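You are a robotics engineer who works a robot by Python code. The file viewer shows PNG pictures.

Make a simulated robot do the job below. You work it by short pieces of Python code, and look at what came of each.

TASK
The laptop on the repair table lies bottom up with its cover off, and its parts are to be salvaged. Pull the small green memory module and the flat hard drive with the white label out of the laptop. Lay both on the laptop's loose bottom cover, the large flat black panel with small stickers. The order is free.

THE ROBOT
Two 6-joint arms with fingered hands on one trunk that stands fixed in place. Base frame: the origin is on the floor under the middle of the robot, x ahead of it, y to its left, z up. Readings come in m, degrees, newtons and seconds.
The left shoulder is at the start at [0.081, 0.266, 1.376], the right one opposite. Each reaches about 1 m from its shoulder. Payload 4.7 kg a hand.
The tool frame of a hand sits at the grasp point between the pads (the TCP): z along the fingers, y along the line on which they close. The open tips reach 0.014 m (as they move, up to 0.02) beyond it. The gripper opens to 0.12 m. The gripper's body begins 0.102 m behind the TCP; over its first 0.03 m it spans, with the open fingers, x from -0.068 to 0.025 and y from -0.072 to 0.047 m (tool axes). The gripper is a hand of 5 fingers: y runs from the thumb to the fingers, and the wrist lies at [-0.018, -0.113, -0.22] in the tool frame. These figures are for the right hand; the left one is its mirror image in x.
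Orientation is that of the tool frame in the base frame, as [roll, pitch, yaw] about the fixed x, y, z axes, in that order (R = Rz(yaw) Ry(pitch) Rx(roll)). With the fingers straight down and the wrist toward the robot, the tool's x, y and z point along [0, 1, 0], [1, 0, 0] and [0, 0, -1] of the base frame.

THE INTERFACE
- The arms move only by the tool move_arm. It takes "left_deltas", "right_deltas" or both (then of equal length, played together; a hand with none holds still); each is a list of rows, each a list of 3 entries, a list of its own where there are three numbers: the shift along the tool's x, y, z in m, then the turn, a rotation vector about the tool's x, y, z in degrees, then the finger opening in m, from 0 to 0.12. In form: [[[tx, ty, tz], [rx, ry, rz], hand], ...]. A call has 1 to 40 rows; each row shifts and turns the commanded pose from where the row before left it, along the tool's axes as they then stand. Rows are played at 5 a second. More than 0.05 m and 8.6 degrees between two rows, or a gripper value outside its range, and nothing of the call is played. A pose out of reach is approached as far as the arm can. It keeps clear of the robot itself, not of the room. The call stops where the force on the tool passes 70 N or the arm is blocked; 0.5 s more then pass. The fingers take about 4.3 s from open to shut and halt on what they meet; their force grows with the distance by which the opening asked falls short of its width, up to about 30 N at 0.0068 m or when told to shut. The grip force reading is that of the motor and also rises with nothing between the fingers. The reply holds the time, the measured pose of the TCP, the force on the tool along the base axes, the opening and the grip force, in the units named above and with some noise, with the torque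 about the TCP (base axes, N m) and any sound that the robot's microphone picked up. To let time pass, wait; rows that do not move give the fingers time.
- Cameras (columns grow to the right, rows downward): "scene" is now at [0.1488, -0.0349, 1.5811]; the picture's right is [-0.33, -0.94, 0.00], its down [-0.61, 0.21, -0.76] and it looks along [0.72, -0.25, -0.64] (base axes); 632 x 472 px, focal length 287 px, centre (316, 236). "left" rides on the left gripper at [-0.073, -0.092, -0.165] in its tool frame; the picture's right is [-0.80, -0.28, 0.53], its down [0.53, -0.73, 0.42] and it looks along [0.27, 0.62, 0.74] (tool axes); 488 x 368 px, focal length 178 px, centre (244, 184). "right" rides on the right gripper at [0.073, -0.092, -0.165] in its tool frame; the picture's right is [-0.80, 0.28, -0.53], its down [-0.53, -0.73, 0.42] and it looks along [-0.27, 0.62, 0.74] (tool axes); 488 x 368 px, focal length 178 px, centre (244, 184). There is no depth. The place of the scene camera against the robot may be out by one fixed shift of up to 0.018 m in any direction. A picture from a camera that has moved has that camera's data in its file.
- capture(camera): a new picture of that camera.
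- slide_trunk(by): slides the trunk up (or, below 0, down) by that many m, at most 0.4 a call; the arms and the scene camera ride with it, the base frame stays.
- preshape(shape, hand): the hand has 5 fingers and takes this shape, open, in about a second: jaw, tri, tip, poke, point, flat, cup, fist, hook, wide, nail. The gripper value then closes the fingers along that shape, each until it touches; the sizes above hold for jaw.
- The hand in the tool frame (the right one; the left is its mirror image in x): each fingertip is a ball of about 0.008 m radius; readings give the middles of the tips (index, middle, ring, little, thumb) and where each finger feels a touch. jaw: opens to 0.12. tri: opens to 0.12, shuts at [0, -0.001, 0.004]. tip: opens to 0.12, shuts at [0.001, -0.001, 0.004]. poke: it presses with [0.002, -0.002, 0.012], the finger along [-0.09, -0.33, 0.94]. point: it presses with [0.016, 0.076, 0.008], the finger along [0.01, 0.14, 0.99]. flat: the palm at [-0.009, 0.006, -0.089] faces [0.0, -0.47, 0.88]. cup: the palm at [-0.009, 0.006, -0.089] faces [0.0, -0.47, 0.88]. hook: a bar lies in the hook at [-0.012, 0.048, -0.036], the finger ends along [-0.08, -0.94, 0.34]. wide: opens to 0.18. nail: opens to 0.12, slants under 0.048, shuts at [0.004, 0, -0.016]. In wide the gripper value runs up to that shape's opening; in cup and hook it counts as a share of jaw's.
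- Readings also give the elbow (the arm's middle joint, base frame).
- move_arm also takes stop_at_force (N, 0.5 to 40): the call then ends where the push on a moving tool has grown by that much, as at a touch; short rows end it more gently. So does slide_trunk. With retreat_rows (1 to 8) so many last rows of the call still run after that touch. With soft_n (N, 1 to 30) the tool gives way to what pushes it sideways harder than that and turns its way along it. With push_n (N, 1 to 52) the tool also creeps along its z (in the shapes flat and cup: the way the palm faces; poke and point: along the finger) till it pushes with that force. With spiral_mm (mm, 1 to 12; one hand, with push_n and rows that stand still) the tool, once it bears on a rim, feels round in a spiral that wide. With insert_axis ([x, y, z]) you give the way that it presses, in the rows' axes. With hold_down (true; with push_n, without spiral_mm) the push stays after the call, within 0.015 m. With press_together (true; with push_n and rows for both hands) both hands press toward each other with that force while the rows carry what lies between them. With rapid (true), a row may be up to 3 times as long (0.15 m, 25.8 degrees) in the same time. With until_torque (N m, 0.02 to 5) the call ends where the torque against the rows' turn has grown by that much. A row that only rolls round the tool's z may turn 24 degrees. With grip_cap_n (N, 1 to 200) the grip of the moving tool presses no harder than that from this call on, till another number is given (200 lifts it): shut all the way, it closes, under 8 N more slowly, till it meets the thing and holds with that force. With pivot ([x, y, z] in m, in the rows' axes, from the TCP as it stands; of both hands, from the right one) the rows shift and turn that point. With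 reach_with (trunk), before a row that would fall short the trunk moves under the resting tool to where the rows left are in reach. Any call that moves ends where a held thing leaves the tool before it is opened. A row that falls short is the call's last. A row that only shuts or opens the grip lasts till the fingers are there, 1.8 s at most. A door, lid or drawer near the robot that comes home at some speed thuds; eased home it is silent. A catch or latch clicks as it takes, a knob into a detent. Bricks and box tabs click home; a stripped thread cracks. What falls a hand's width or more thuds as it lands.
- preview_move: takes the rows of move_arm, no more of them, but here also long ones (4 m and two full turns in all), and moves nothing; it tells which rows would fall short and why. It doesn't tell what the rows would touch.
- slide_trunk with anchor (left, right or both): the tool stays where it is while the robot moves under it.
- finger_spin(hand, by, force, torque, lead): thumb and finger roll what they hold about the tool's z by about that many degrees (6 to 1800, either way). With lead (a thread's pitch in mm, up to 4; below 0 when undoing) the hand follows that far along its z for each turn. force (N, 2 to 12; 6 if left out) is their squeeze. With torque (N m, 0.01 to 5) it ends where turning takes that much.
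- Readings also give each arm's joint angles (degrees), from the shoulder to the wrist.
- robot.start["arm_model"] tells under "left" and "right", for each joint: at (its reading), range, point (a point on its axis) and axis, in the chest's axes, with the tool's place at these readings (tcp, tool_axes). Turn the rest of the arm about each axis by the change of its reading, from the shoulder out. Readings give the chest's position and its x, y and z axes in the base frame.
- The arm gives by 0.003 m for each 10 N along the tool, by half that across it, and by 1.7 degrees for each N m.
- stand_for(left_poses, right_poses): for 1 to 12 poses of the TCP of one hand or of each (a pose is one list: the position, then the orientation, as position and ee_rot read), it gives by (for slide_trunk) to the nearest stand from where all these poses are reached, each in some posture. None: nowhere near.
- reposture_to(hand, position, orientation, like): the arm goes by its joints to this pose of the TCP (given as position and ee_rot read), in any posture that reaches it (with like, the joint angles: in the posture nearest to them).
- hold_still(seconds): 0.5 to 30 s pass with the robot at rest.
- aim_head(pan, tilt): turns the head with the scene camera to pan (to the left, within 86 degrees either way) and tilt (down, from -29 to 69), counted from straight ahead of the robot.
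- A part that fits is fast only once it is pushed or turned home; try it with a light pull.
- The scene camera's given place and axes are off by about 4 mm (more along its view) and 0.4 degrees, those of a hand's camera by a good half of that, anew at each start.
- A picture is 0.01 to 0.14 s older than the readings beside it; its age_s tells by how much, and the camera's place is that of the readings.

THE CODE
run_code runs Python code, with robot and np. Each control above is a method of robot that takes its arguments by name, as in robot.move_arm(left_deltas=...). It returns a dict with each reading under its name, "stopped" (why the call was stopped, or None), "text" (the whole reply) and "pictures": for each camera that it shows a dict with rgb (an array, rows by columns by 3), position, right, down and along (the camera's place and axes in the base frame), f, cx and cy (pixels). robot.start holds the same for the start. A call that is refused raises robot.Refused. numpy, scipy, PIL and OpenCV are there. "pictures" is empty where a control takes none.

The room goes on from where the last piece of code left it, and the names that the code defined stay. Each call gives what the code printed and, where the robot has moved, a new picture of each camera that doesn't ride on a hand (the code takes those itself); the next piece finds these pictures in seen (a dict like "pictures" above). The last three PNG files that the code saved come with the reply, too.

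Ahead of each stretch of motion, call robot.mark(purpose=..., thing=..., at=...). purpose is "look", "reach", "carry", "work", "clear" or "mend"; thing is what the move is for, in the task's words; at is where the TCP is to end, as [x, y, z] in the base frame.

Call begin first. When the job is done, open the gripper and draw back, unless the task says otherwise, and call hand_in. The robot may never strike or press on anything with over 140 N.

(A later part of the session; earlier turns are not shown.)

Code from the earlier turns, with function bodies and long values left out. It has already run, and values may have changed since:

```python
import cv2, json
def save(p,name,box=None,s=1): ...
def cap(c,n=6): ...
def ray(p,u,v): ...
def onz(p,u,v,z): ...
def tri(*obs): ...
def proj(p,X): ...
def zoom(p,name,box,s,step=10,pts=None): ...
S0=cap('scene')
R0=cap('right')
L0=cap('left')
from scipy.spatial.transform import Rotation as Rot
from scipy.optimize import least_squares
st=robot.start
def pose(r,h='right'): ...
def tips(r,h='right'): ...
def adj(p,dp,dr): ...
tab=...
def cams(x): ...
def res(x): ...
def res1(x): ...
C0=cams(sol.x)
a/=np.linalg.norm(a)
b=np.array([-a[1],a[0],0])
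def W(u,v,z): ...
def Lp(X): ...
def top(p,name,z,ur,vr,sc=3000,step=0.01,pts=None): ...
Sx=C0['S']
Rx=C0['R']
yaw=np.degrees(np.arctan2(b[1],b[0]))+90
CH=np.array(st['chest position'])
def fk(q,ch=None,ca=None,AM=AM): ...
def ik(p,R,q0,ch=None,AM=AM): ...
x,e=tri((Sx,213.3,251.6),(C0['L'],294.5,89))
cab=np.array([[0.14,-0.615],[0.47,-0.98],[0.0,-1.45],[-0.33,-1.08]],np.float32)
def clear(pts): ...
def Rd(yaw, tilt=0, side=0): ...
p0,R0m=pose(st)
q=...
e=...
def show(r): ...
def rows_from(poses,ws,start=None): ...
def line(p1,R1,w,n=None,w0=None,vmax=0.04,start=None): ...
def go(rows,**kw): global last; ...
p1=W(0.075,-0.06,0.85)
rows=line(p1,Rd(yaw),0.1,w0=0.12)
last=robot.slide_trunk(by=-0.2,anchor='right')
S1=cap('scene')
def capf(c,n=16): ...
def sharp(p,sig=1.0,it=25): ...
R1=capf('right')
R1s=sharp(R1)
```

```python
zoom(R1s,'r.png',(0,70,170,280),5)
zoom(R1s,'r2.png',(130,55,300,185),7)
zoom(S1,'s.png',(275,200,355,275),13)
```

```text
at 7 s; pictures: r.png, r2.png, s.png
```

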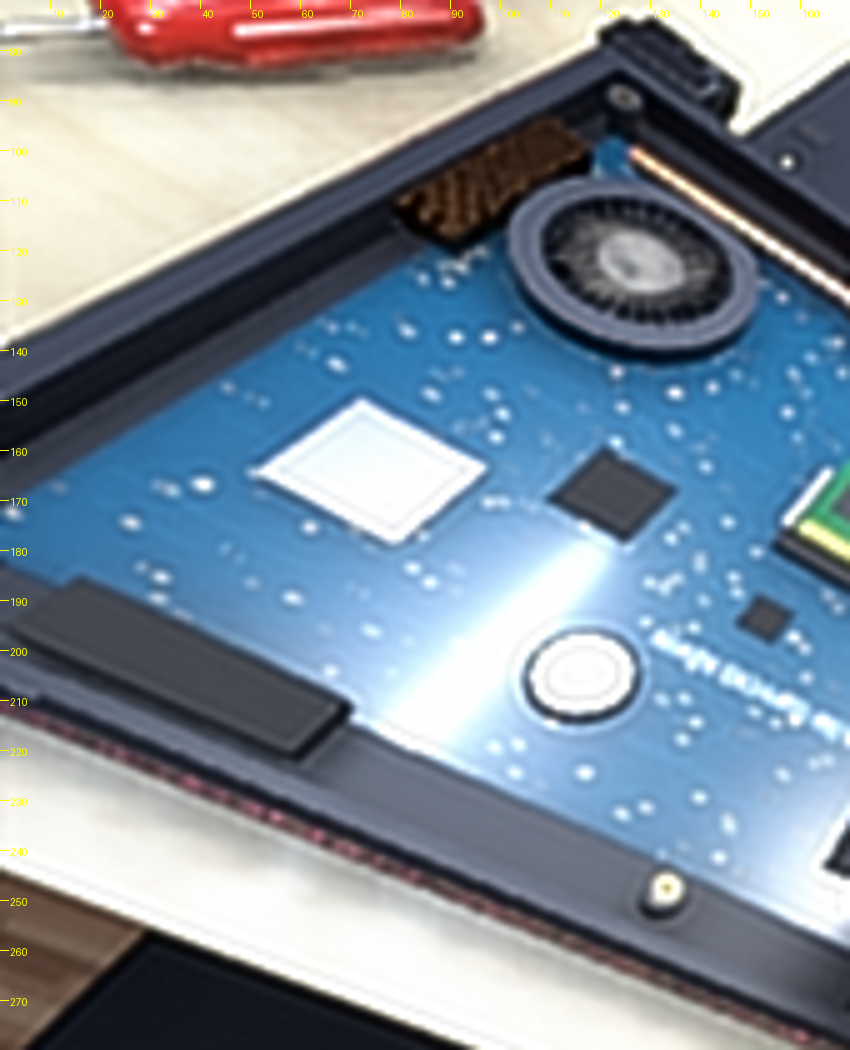

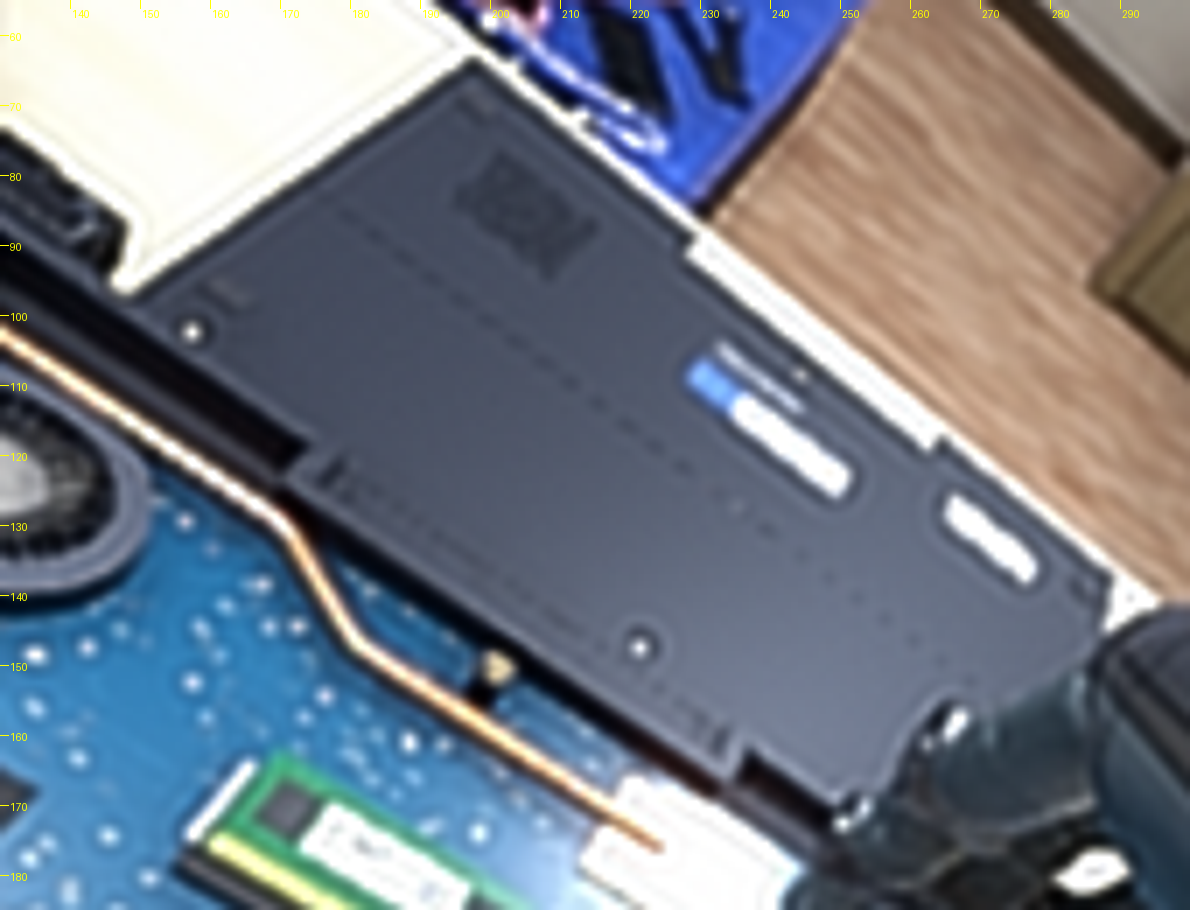

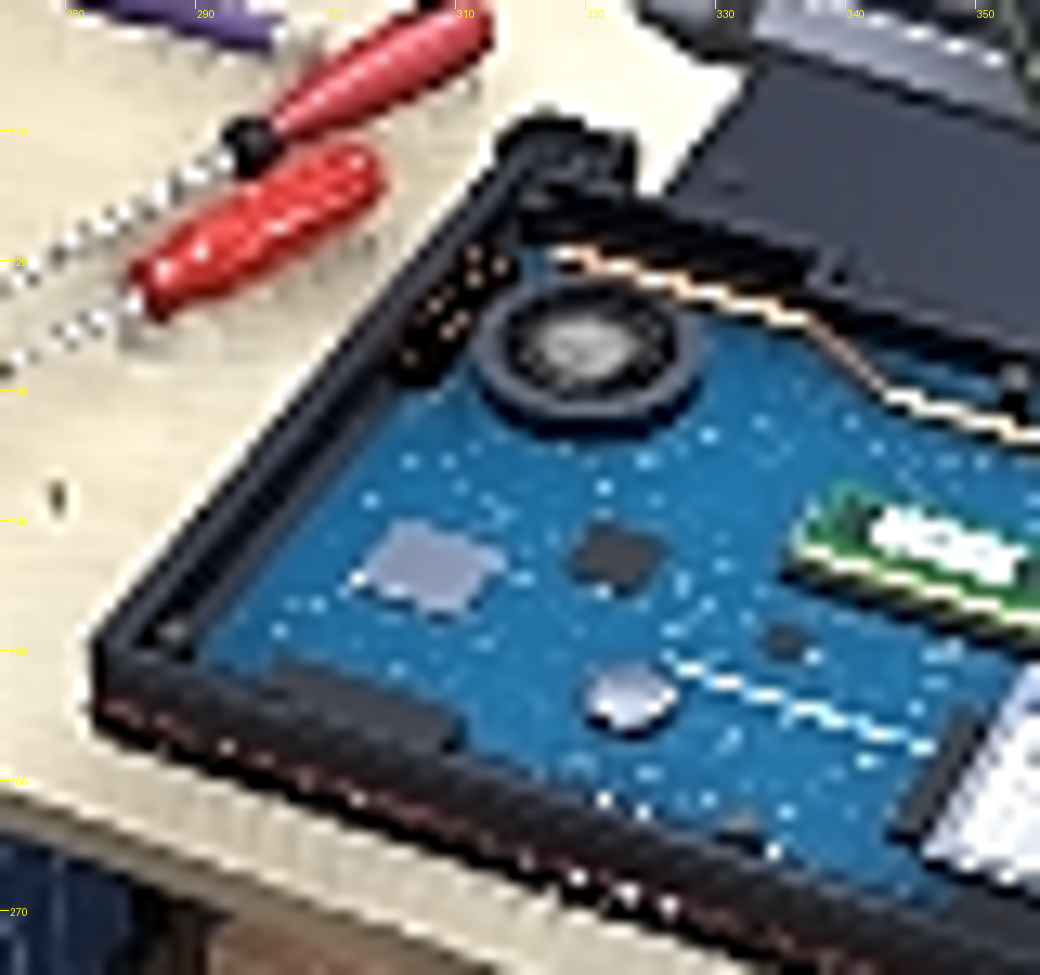

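```python
def adjm(p,dp,dr):
    M=np.array([p['right'],p['down'],p['along']]).T
    return adj(p,M@dp,M@dr)
V={'S0':S0,'S1':S1,'R0':R0,'R1':R1s,'L0':L0}
OB={}
for i,o in enumerate(tab): OB['tab%d'%i]={k+'0':v for k,v in o.items()}
OB['tab0']['S1']=(279.4,238.3)
OB['tab7']['R1']=(273.5,345)
OB.update({
'hFL':{'R1':(195.6,204.6),'S1':(354.3,250.6),'S0':(349.6,291.5)},
'hFR':{'R1':(248.6,235),'S1':(385.4,260.5),'S0':(376.3,301.5),'R0':(234.3,152)},
'hNL':{'R1':(171,249.5),'S1':(345.8,265.8),'S0':(341.8,306.4),'R0':(199.8,121)},
'hNR':{'S1':(378.7,276.6),'S0':(369.7,317.5),'R0':(211.8,153.2)},
'ramlab':{'R1':(185.2,178.8),'S1':(348,241.8),'S0':(344,282.6),'R0':(226.6,115)},
'ramgold':{'R1':(178.6,186.1),'S1':(345.7,245.1),'S0':(342.2,286)},
'coin':{'R1':(116.3,204.6),'S1':(323.5,253.3),'S0':(322.5,294.5),'R0':(196.8,99.2)},
'chipS':{'R1':(152.9,193.7),'S1':(335.3,249.3),'S0':(333,289.7),'R0':(210.6,108.3)},
'chipR':{'R1':(224.4,195.5),'S1':(370,246.5),'S0':(363.3,286.8),'R0':(238.2,135)},
'chipM':{'R1':(122.5,168.8),'S1':(322.3,242.9),'S0':(321.6,283.4),'R0':(208.3,95.6)},
'silver':{'R1':(74.7,163.8),'S1':(307.8,243.6),'S0':(309,284.4),'R0':(196.8,84)},
'postMF':{'R1':(133.2,247.5),'S1':(331.8,263.3),'S0':(330,304.8)},
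'postMB':{'R1':(201,150.3),'S1':(353.1,229),'S0':(349.1,270.1),'R0':(243.2,114)},
'postLB':{'R1':(124.8,88.9),'S1':(316.2,215),'S0':(316.1,255.3)},
'postRF':{'S1':(381,279.9),'S0':(371.8,321.1),'R0':(208.6,155.2)},
'postLF':{'S1':(288.3,248.5),'S0':(292.1,289.7),'R0':(175.6,66.5)},
'fan':{'R1':(128,122.4),'S1':(319.9,226.5),'S0':(319.7,267.1),'R0':(222.6,87.5)},
'covscrew':{'R1':(221.4,147.4),'S0':(361.5,266.4)},
'covblue':{'R1':(231.3,109.3),'S0':(365.8,244.4),'R0':(277.2,124.5)},
'covlab':{'R1':(271.5,131.8),'S0':(396.4,248)},
'covFL':{'R1':(197.5,63),'S0':(343.5,226.4),'R0':(275.5,102)},
'covFR':{'R1':(289,137),'S0':(413.3,246)},
'wallNR':{'R1':(248.5,308.5),'S1':(386.5,285.5),'S0':(377.2,326.5),'R0':(206,162.5)},
})
def fit(OB,V,verbose=True):
    names=list(OB)
    def cams(x):
        o={'S':x[0:6],'L':x[6:12],'R':x[12:18]}
        return {k:adjm(p,o[k[0]][:3],o[k[0]][3:]) for k,p in V.items()}
    X0=np.array([tri(*[(V[k],*v) for k,v in OB[n].items()])[0] for n in names])
    def res(x):
        C=cams(x);X=x[19:].reshape(-1,3);r=[]
        for i,n in enumerate(names):
            for k,v in OB[n].items(): r+=list((proj(C[k],X[i])-v)/0.4)
            if n.startswith('tab'): r.append((X[i,2]-x[18])/0.001)
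        r+=list(proj(C['S0'],tips(st)[0])-(424,322.6))+list(proj(C['S0'],tips(st)[4])-(465.3,374))
        r+=list(proj(C['S0'],tips(st,'left')[4])-(134.5,334.5))+list(proj(C['S0'],tips(st,'left')[0])-(144,292.5))
        r+=list(proj(C['S1'],TH1)-(360.6,256.5))
        r+=list(x[0:3]/0.011)+list(x[3:6]/0.006)+list(x[6:9]/0.0025)+list(x[9:12]/0.004)+list(x[12:15]/0.0025)+list(x[15:18]/0.004)
        return np.array(r)
    s=least_squares(res,np.r_[np.zeros(18),0.75,X0.ravel()],loss='soft_l1',x_scale=0.001)
    C=cams(s.x);X=s.x[19:].reshape(-1,3)
    if verbose:
        print(s.x[:19],s.cost)
        for i,n in enumerate(names): print(n,Lp(X[i]),round(max(np.linalg.norm(proj(C[k],X[i])-v) for k,v in OB[n].items()),2))
    return s.x[:19],C,dict(zip(names,X))
TH1=tips(last)[4]
cx_,C,PX=fit(OB,V)
top(C['R1'],'r.png',PX['hFR'][2],(-0.06,0.18),(-0.15,0.06),4500)
top(C['S1'],'s.png',PX['hFR'][2],(-0.06,0.18),(-0.15,0.06),4500)
top(sharp(C['R0']),'r0.png',PX['hFR'][2],(-0.06,0.18),(-0.15,0.06),4500)
print({k:Lp(c['position']) for k,c in C.items()})
```

```text
[-0.0025 -0.0103  0.003  -0.0019 -0.0118  0.0005  0.0001  0.0002  0.001
 -0.0019 -0.0001 -0.0006  0.0014 -0.0029 -0.0029  0.0021  0.0001  0.002
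  0.7499] 21.175908670481356
tab0 [-0.2282 -0.0599  0.7495] 0.37
tab1 [-0.3009 -0.0986  0.7503] 0.91
tab2 [-0.3517 -0.0371  0.7502] 0.35
tab3 [-0.3383 -0.0716  0.7499] 0.37
tab4 [-0.3107 -0.043   0.7498] 0.25
tab5 [-0.4976 -0.1559  0.7498] 0.23
tab6 [-0.4014  0.148   0.7499] 0.11
tab7 [ 0.23   -0.1515  0.7498] 0.51
hFL [ 0.0288 -0.0291  0.7732] 0.08
hFR [ 0.1282 -0.0299  0.7739] 0.27
hNL [ 0.0291 -0.0991  0.7724] 0.44
hNR [ 0.1275 -0.0976  0.7697] 0.37
ramlab [-0.0045  0.0007  0.7726] 0.23
ramgold [-0.0063 -0.0146  0.7699] 0.29
coin [-0.0547 -0.0789  0.7683] 0.39
chipS [-0.0293 -0.0432  0.7665] 0.3
chipR [0.0653 0.016  0.7677] 0.38
chipM [-0.0795 -0.0333  0.7667] 0.14
silver [-0.1204 -0.0578  0.7669] 0.25
postMF [-0.0093 -0.1151  0.7788] 0.2
postMB [-0.0092  0.0615  0.7804] 0.43
postLB [-0.1588  0.0828  0.7772] 0.19
postRF [ 0.1381 -0.114   0.7782] 0.15
postLF [-0.159  -0.1134  0.7767] 0.09
fan [-0.1166  0.0292  0.7778] 0.4
covscrew [0.0204 0.1289 0.7487] 0.18
covblue [-0.0067  0.2581  0.7535] 0.25
covlab [0.119  0.2951 0.7515] 0.03
covFL [-0.143   0.3372  0.7496] 0.32
covFR [0.182  0.3394 0.7491] 0.41
wallNR [ 0.1574 -0.1248  0.7764] 0.87
{'S0': array([ 0.2155, -0.6652,  1.587 ]), 'S1': array([ 0.2133, -0.665 ,  1.387 ]), 'R0': array([ 0.3412, -0.327 ,  1.1097]), 'R1': array([ 0.0006, -0.1522,  1.0215]), 'L0': array([-0.2857, -0.4889,  1.1247])}
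at 7 s; pictures: r.png, s.png, r0.png
```

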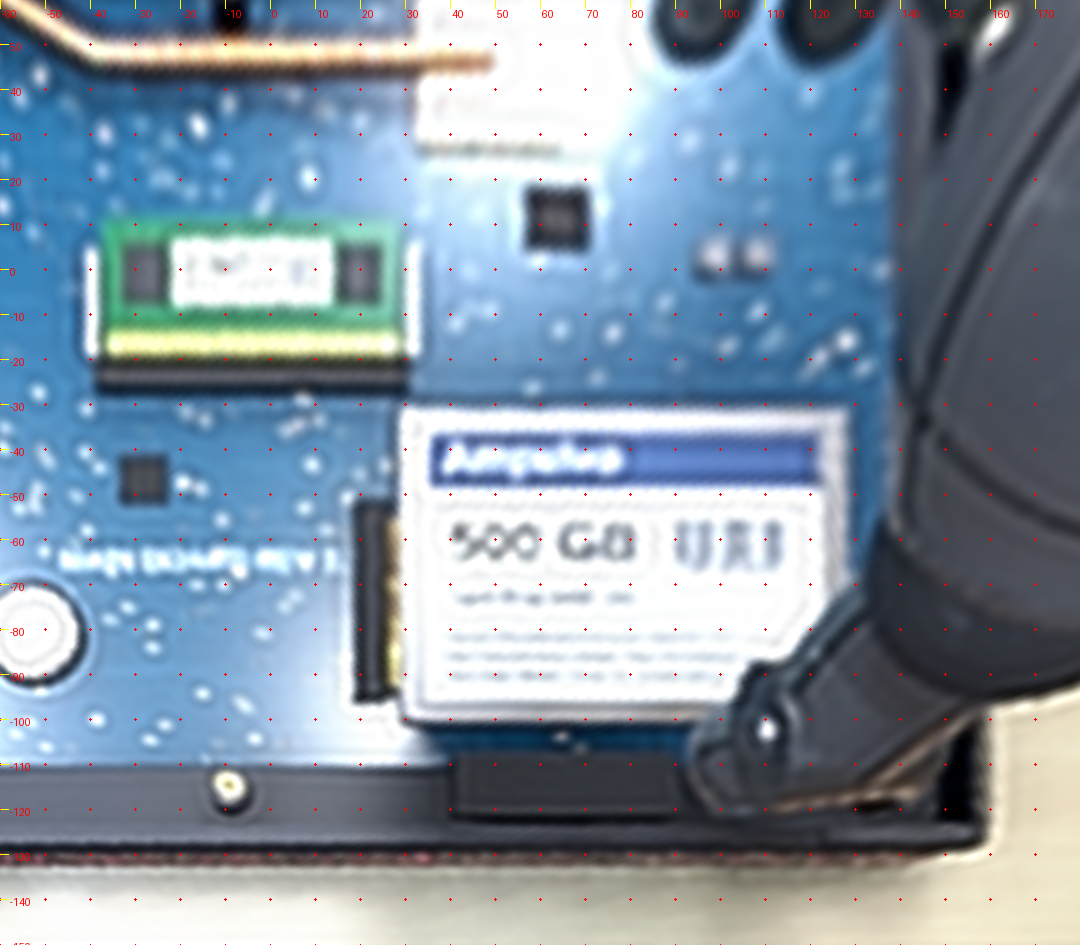

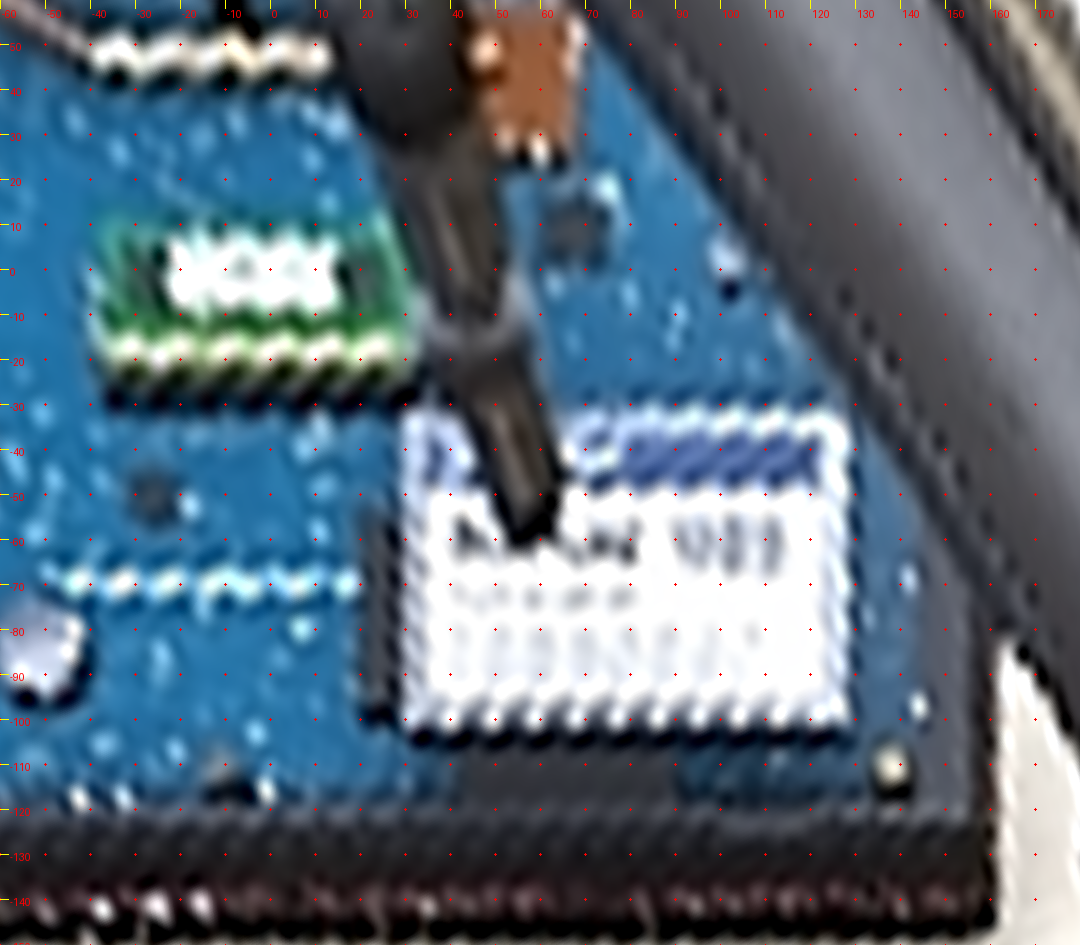

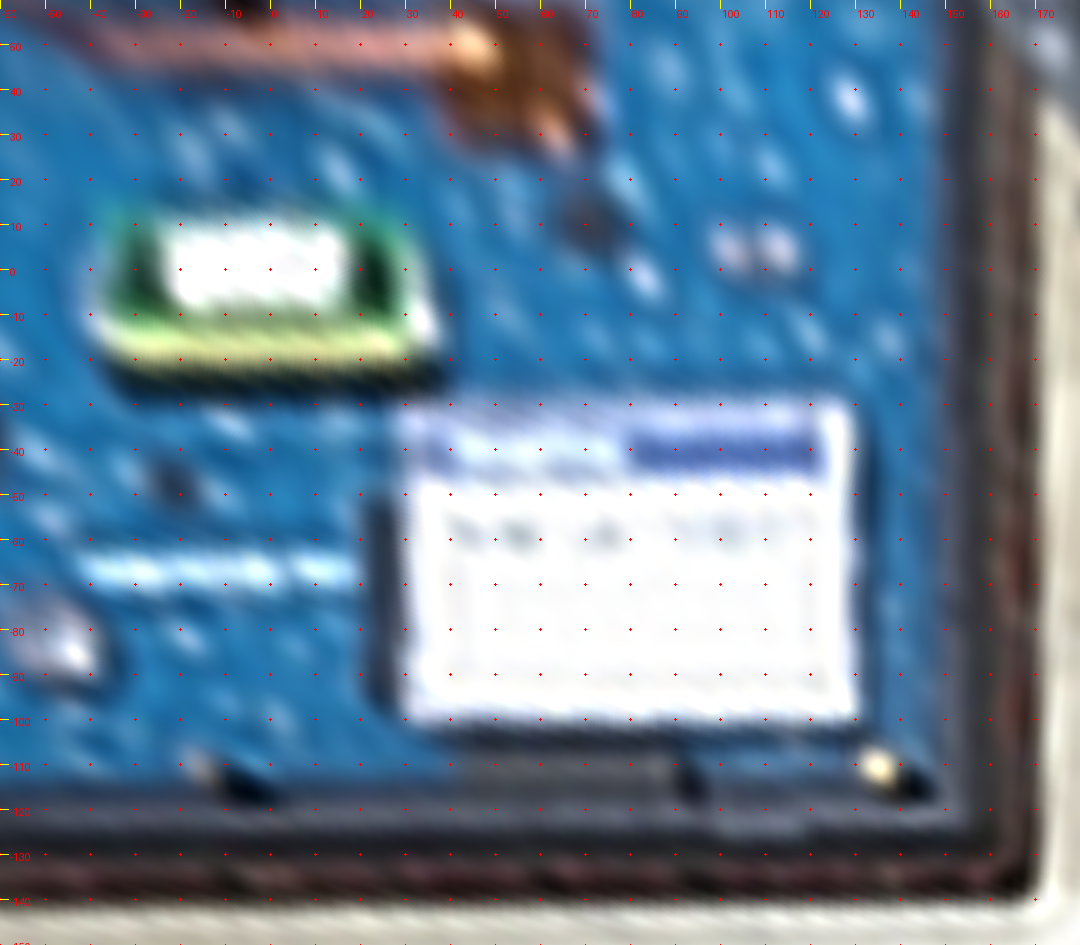

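```python
robot.mark(purpose='reach',thing='hard drive',at=list(map(float,W(0.104,-0.064,0.779))))
last=robot.preshape(shape='tri',hand='right');show(last)
go(line(W(0.104,-0.064,0.797),Rd(yaw),0.076,n=9))
R2=capf('right');S2=capf('scene',8);r2=last
def cal(p,k): 
    o={'S':cx_[0:6],'L':cx_[6:12],'R':cx_[12:18]}[k];return adjm(p,o[:3],o[3:])
print([Lp(t) for t in tips(last)])
R2s=sharp(R2)
zoom(cal(R2s,'R'),'r.png',(110,120,310,320),5,pts=tips(last))
zoom(cal(S2,'S'),'s.png',(330,225,410,300),12,pts=tips(last))
top(cal(R2s,'R'),'r2.png',0.773,(-0.06,0.18),(-0.15,0.06),4500);
```

```text
t 8.3 stop None | L [ 0.075  -0.0606  0.8522] rot [180.0, -0.1, 44.9] F(L) [0.6 0.1 0.2] T [0.02, 0.01, -0.02] w 0.1137 gf 0.0 q [34.4, 17.2, 0.0, 105.4, -10.8, -113.5, 42.5]
{'right_fingertips': [[0.0103, 0.0633, 0.0052], [-0.0099, 0.0683, 0.005], [-0.0298, -0.0076, -0.0598], [-0.0433, -0.0106, -0.0671], [0.0, -0.07, 0.002]]}
t 10.6 stop None | L [ 0.104  -0.0623  0.7983] rot [180.0, -0.1, 44.9] F(L) [-0.2  1.1 -0.6] T [0.03, 0.02, -0.01] w 0.077 gf 0.1 q [27.4, 17.4, 0.0, 106.3, -10.1, -107.5, 43.8]
{'right_fingertips': [[0.01, 0.046, 0.0048], [-0.0097, 0.0458, 0.0058], [-0.0294, -0.0097, -0.0662], [-0.0434, -0.0098, -0.074], [-0.0003, -0.0475, 0.0046]], "right joints allow a turn about the tool's z of": [20.0, -150.0]}
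[array([ 0.0939, -0.0163,  0.7935]), array([ 0.1136, -0.0164,  0.7925]), array([ 0.1335, -0.0719,  0.8644]), array([ 0.1475, -0.072 ,  0.8722]), array([ 0.1043, -0.1098,  0.7937])]
at 11 s; pictures: scene, r.png, s.png, r2.png
```

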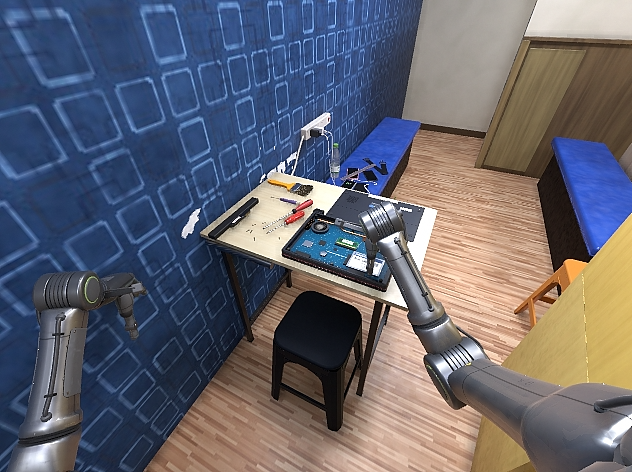

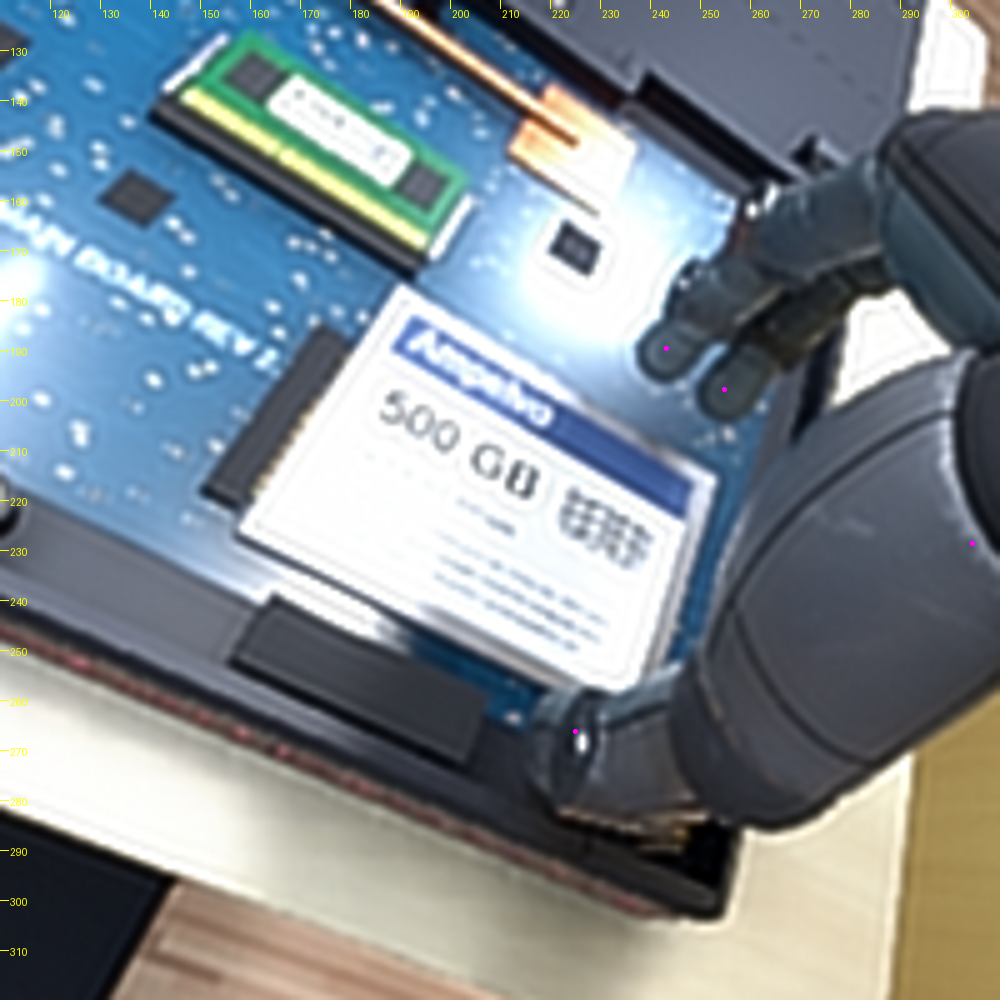

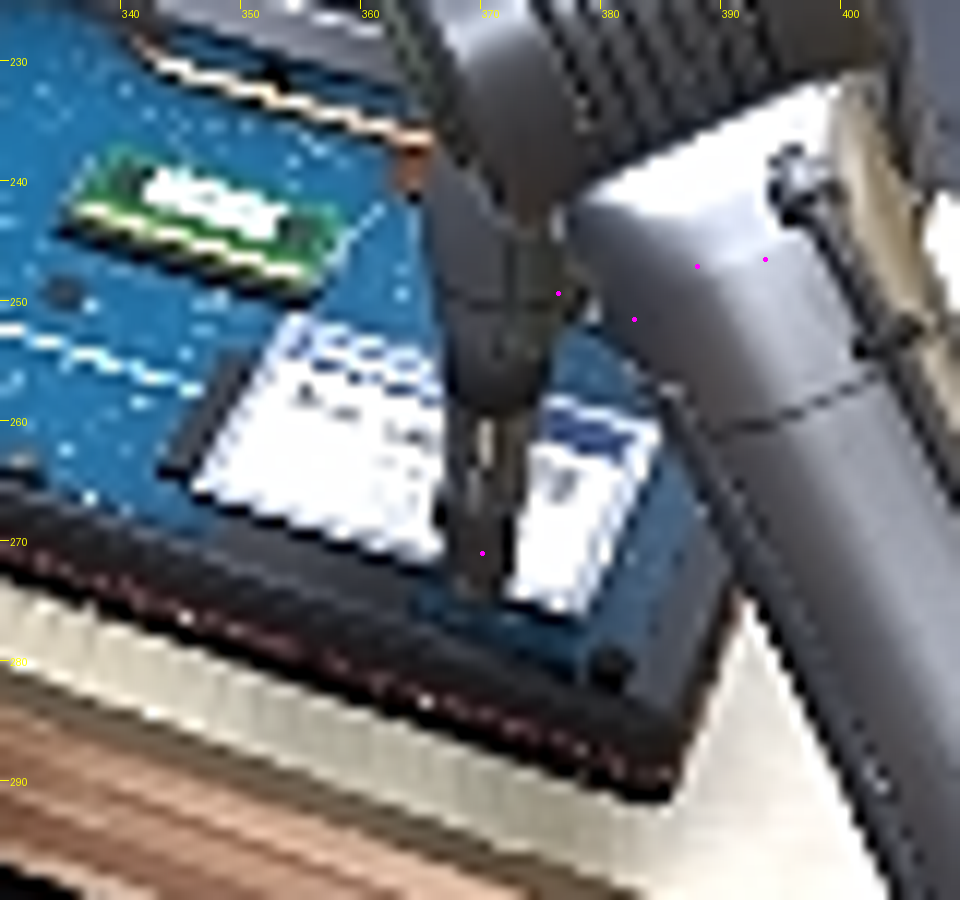

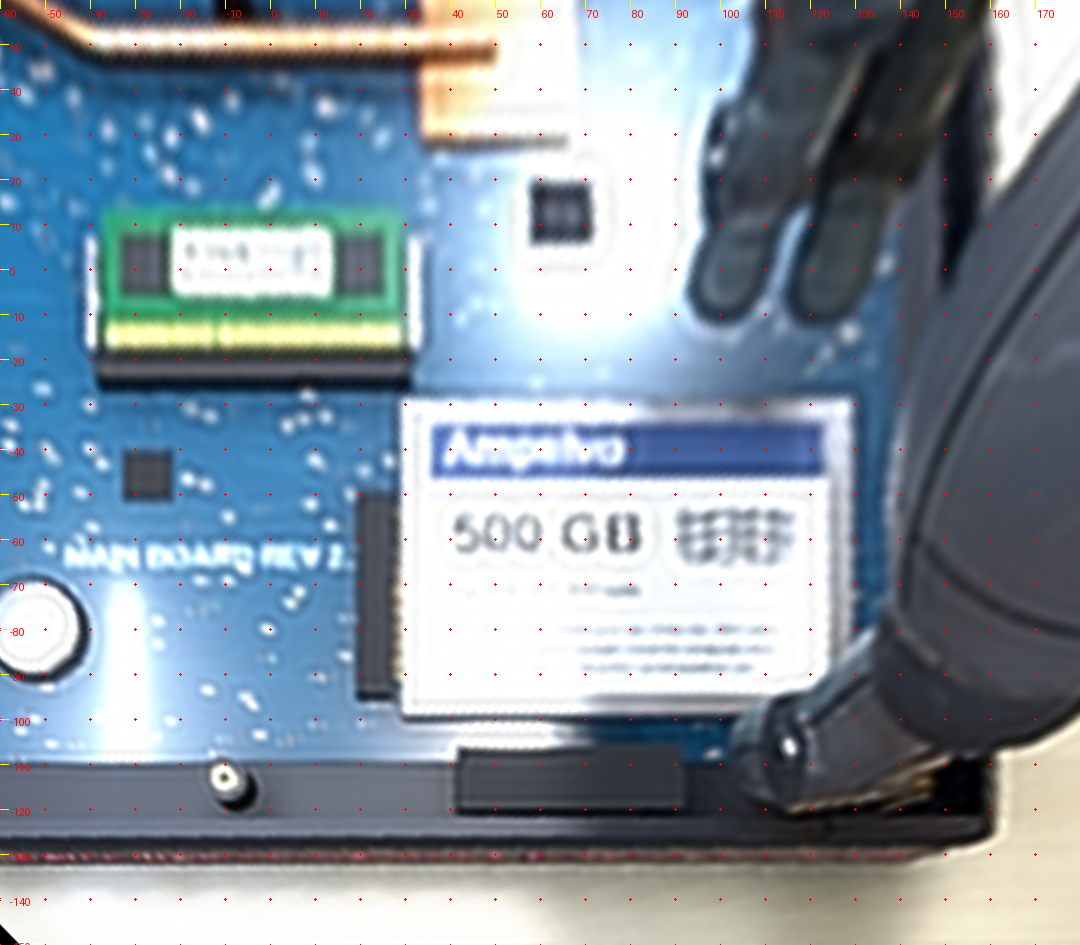

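```python
rows=[[[0.001,-0.001,0.004],[0,0,0],0.076],[[0,0,0.004],[0,0,0],0.076],[[0,0,0.003],[0,0,0],0.076]]+[[[0,0,0.002],[0,0,0],0.076]]*2+[[[0,0,0.001],[0,0,0],0.076]]*8
go(rows,stop_at_force=3)
print(last['text'][-900:])
print([Lp(t) for t in tips(last)])
R3=capf('right',10);R3s=sharp(R3);r3=last
zoom(cal(R3s,'R'),'r.png',(110,110,310,310),5,pts=tips(last))
top(cal(R3s,'R'),'r2.png',0.773,(-0.06,0.18),(-0.15,0.06),4500);
```

```text
t 13.1 stop stopped in row 10 (right hand): the force on the tool changed by as much as was asked; the commanded pose now lies on the row's line, as far along as the tool got | L [ 0.104  -0.065   0.7819] rot [179.7, 0.0, 44.8] F(L) [-0.2 -1.1  2. ] T [-0.09, -0.02, 0.0] w 0.0768 gf 0.1 q [26.2, 16.3, 0.0, 105.1, -11.3, -105.1, 43.9]
{'right_fingertips': [[0.0111, 0.0457, 0.0052], [-0.0114, 0.0459, 0.0048], [-0.0294, -0.0097, -0.0662], [-0.0434, -0.0098, -0.074], [0.0005, -0.0477, 0.0039]], 'right_touch': [None, [-0.0138, 0.0447, 0.0136], None, None, None], "right joints allow a turn about the tool's z of": [20.0, -150.0], 'stopped in row 10 (right hand)': "the force on the tool changed by as much as was asked; the commanded pose now lies on the row's line, as far along as the tool got"}
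 0.7819]
right_ee_rot: [179.7, 0.0, 44.8]
right_ft_force: [-0.6, 0.9, 2.0]
right_torque: [-0.09, -0.02, 0.0]
right_gripper_width: 0.0768
right_grip_force: 0.1
right_shape: tri
right_fingertips: [[0.0111, 0.0457, 0.0052], [-0.0114, 0.0459, 0.0048], [-0.0294, -0.0097, -0.0662], [-0.0434, -0.0098, -0.074], [0.0005, -0.0477, 0.0039]]
right_touch: [-, [-0.0138, 0.0447, 0.0136], -, -, -]
right_joint angles: [26.2, 16.3, 0.0, 105.1, -11.3, -105.1, 43.9]
right_elbow: [0.2978, -0.3679, 0.8195]
right joints allow a turn about the tool's z of: [20.0, -150.0]
trunk travel left (down, up): [-0.65, 0.29]
chest position: [0.0058, 0.0008, 1.1727]
chest axes: [[1.0, 0.0, -0.004], [0.0, 1.0, 0.0], [0.004, 0.0, 1.0]]
head pan, tilt: [-19.4, 40.0]
stopped in row 10 (right hand): the force on the tool changed by as much as was asked; the commanded pose now lies on the row's line, as far along as the tool got
[array([ 0.093 , -0.0193,  0.7769]), array([ 0.1155, -0.0191,  0.7773]), array([ 0.1334, -0.0751,  0.848 ]), array([ 0.1474, -0.0752,  0.8558]), array([ 0.1035, -0.1127,  0.7778])]
at 13 s; pictures: scene, r.png, r2.png
```

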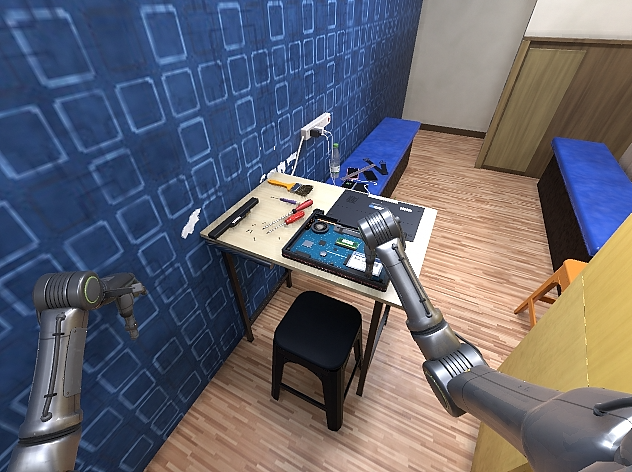

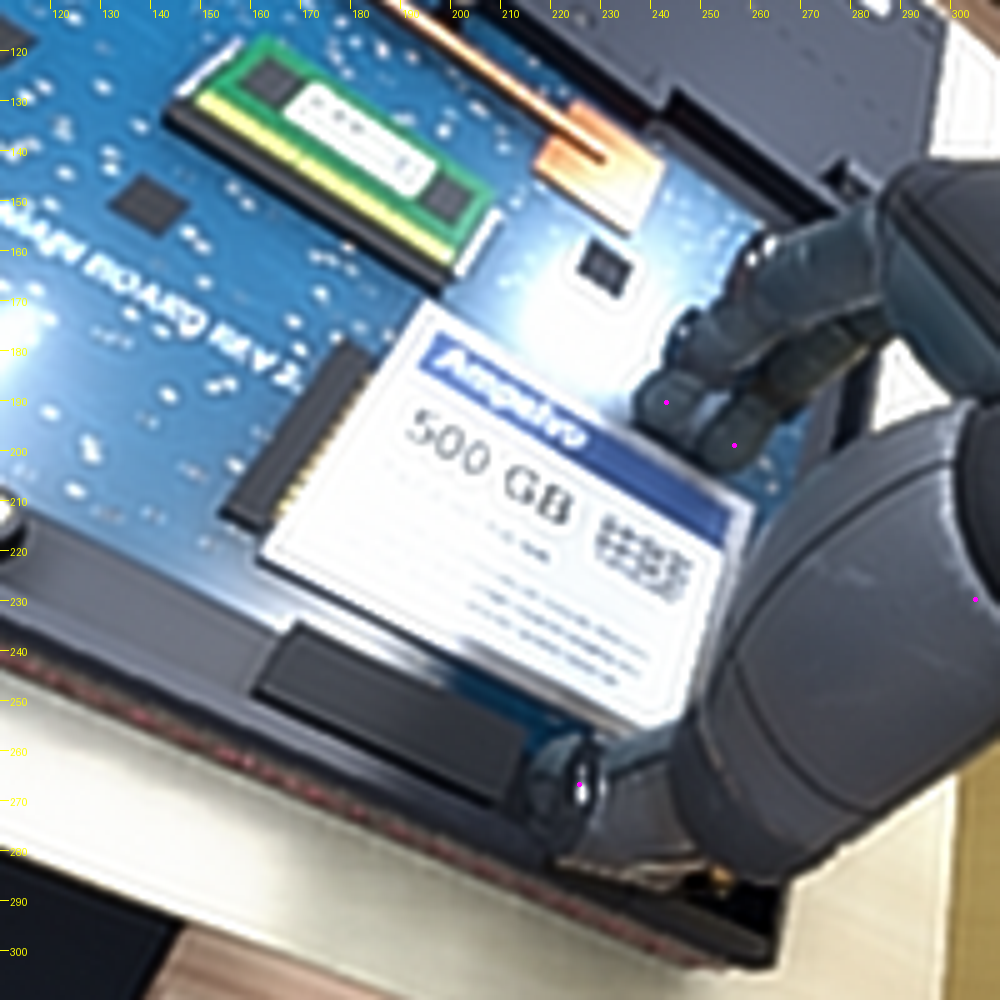

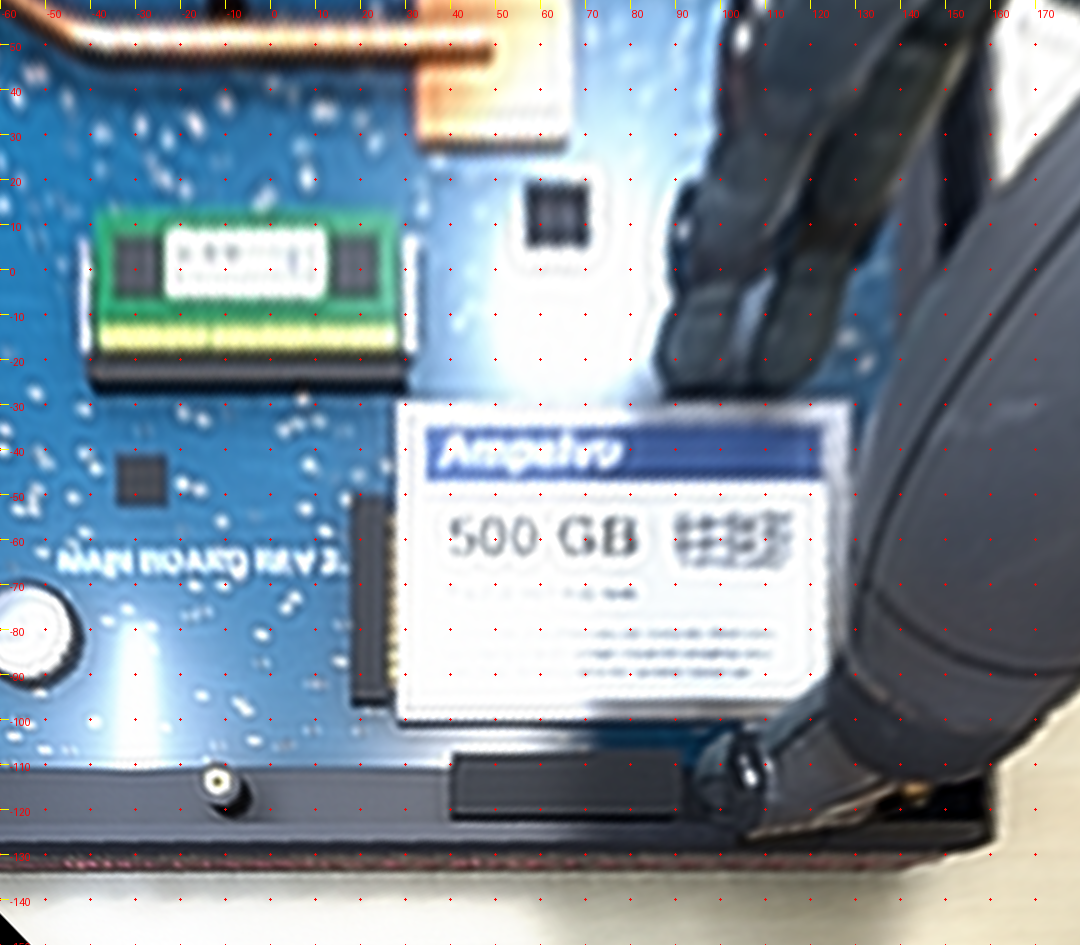

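```python
Z=[0,0,0]
go([[[0,0,-0.0005],Z,0.072],[Z,Z,0.066],[Z,Z,0.058],[Z,Z,0.058],[Z,Z,0.058]],grip_cap_n=14)
print([Lp(t) for t in tips(last)])
R4=capf('right',8);R4s=sharp(R4);r4=last
zoom(cal(R4s,'R'),'r.png',(110,110,310,310),5,pts=tips(last))
top(cal(R4s,'R'),'r2.png',0.7755,(-0.06,0.18),(-0.15,0.06),4500);
```

```text
t 15.3 stop None | L [ 0.103  -0.0647  0.7823] rot [179.9, -0.1, 44.9] F(L) [-0.   0.6  2.1] T [-0.02, -0.01, -0.02] w 0.0642 gf 5.4 q [26.3, 16.5, 0.0, 105.1, -11.0, -105.3, 44.0]
{'right_mean force': [0.23, -0.22, 2.02], 'right_fingertips': [[0.0098, 0.0406, 0.0051], [-0.0095, 0.0402, 0.0046], [-0.03, -0.0083, -0.0725], [-0.0424, -0.0092, -0.0789], [0.0003, -0.0415, 0.0028]], 'right_touch': [[0.0099, 0.0346, 0.0081], [-0.0094, 0.0354, 0.0081], None, None, [0.0003, -0.0345, 0.0082]], "right joints allow a turn about the tool's z of": [20.0, -150.0]}
[array([ 0.0931, -0.0241,  0.7773]), array([ 0.1124, -0.0244,  0.7778]), array([ 0.1331, -0.0731,  0.8547]), array([ 0.1455, -0.074 ,  0.8611]), array([ 0.1027, -0.1062,  0.7794])]
at 15 s; pictures: scene, r.png, r2.png
```

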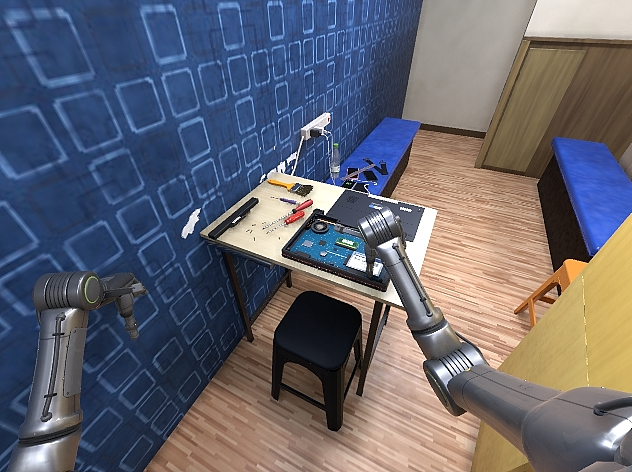

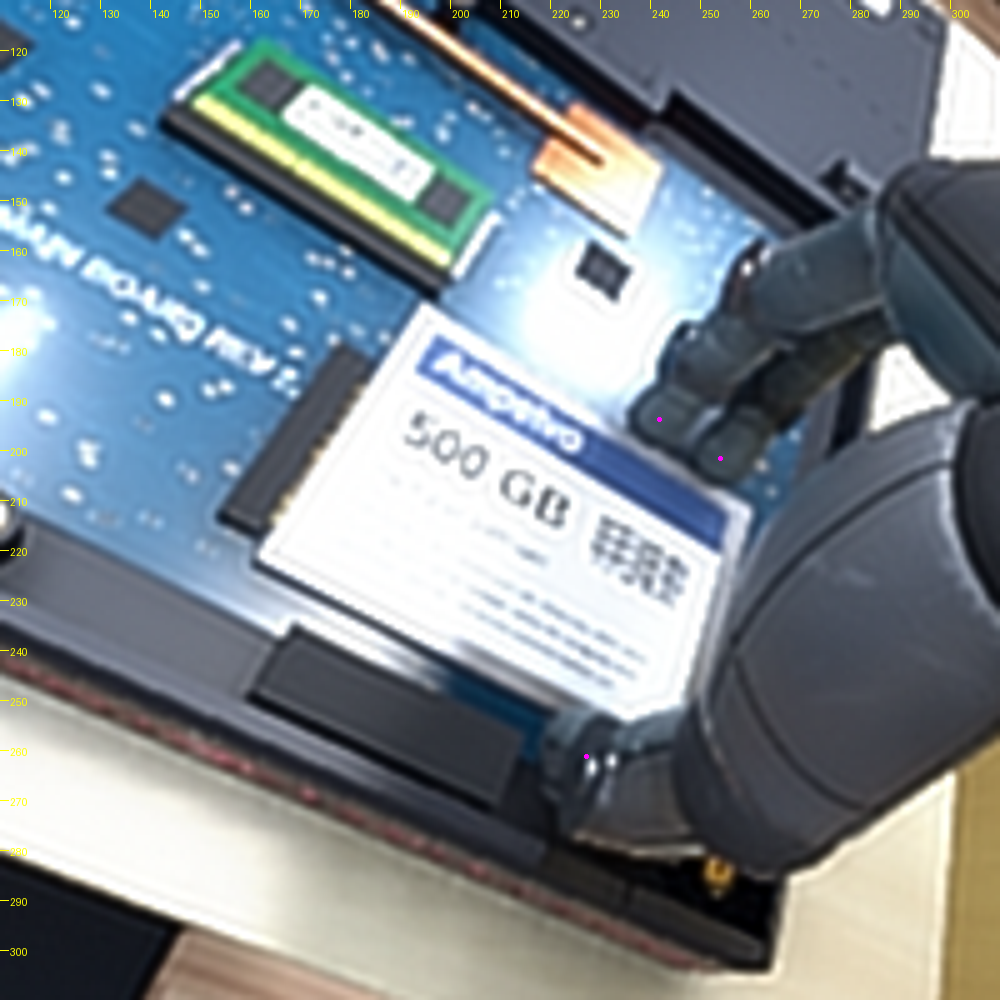

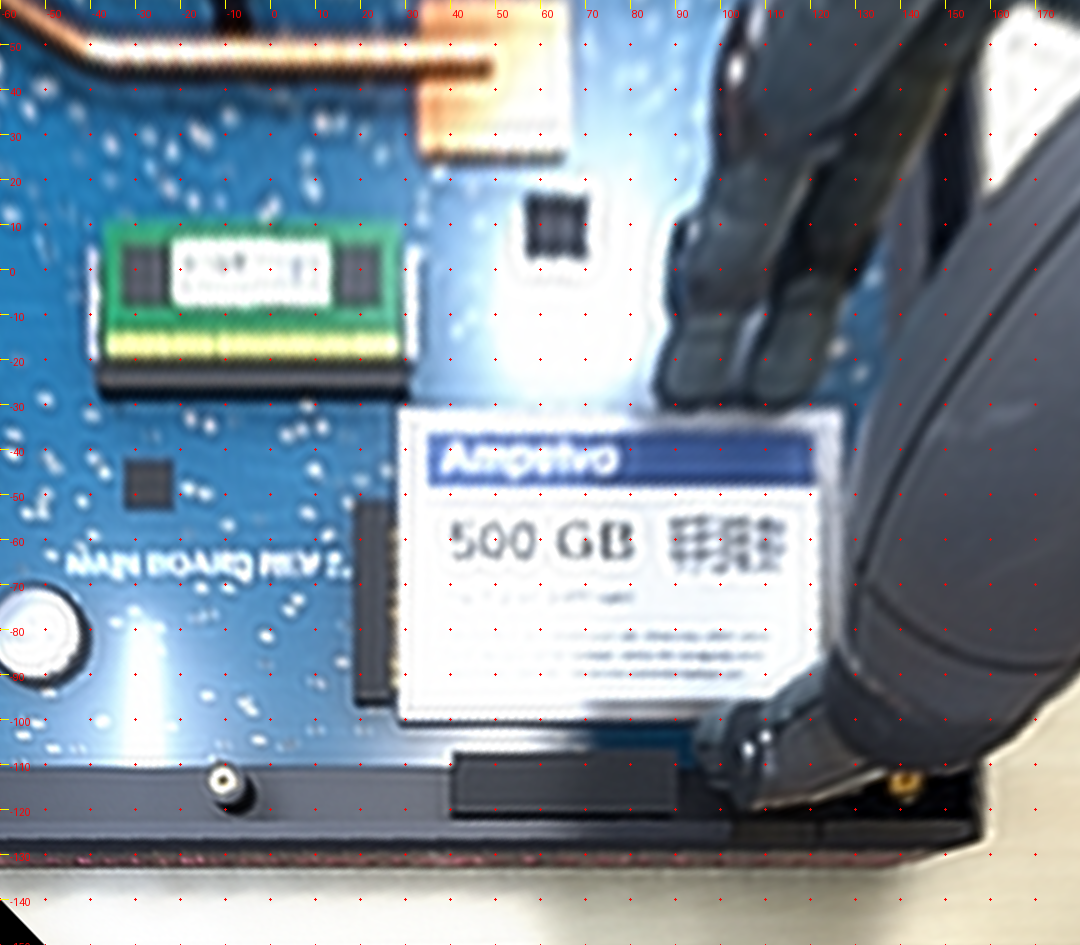

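```python
robot.mark(purpose='work',thing='hard drive',at=list(map(float,W(0.111,-0.0647,0.782))))
go([[[-0.001,0,0],Z,0.05]]+[[[-0.0015,0,0],Z,0.05]]*4,stop_at_force=8)
print([Lp(t) for t in tips(last)])
R5=capf('right',8);R5s=sharp(R5);r5=last
top(cal(R5s,'R'),'r2.png',0.7745,(-0.06,0.18),(-0.15,0.06),4500);
```

```text
t 16.7 stop None | L [ 0.1067 -0.0654  0.7837] rot [179.8, -0.3, 45.0] F(L) [-4.   1.5  3. ] T [0.02, -0.04, 0.03] w 0.0636 gf 5.0 q [25.8, 17.0, 0.0, 105.9, -10.3, -105.3, 44.1]
{'right_fingertips': [[0.0115, 0.0404, 0.0046], [-0.0095, 0.0402, 0.0046], [-0.0296, -0.0067, -0.072], [-0.0442, -0.009, -0.0795], [0.0001, -0.0396, 0.0037]], 'right_touch': [[0.0108, 0.0356, 0.0088], [-0.0099, 0.036, 0.0083], None, None, [0.0008, -0.034, 0.0075]], "right joints allow a turn about the tool's z of": [20.0, -150.0]}
[array([ 0.0951, -0.025 ,  0.7793]), array([ 0.1161, -0.0252,  0.7792]), array([ 0.1367, -0.0723,  0.8555]), array([ 0.1514, -0.0746,  0.8629]), array([ 0.1067, -0.105 ,  0.7799])]
at 17 s; pictures: scene, r2.png
```

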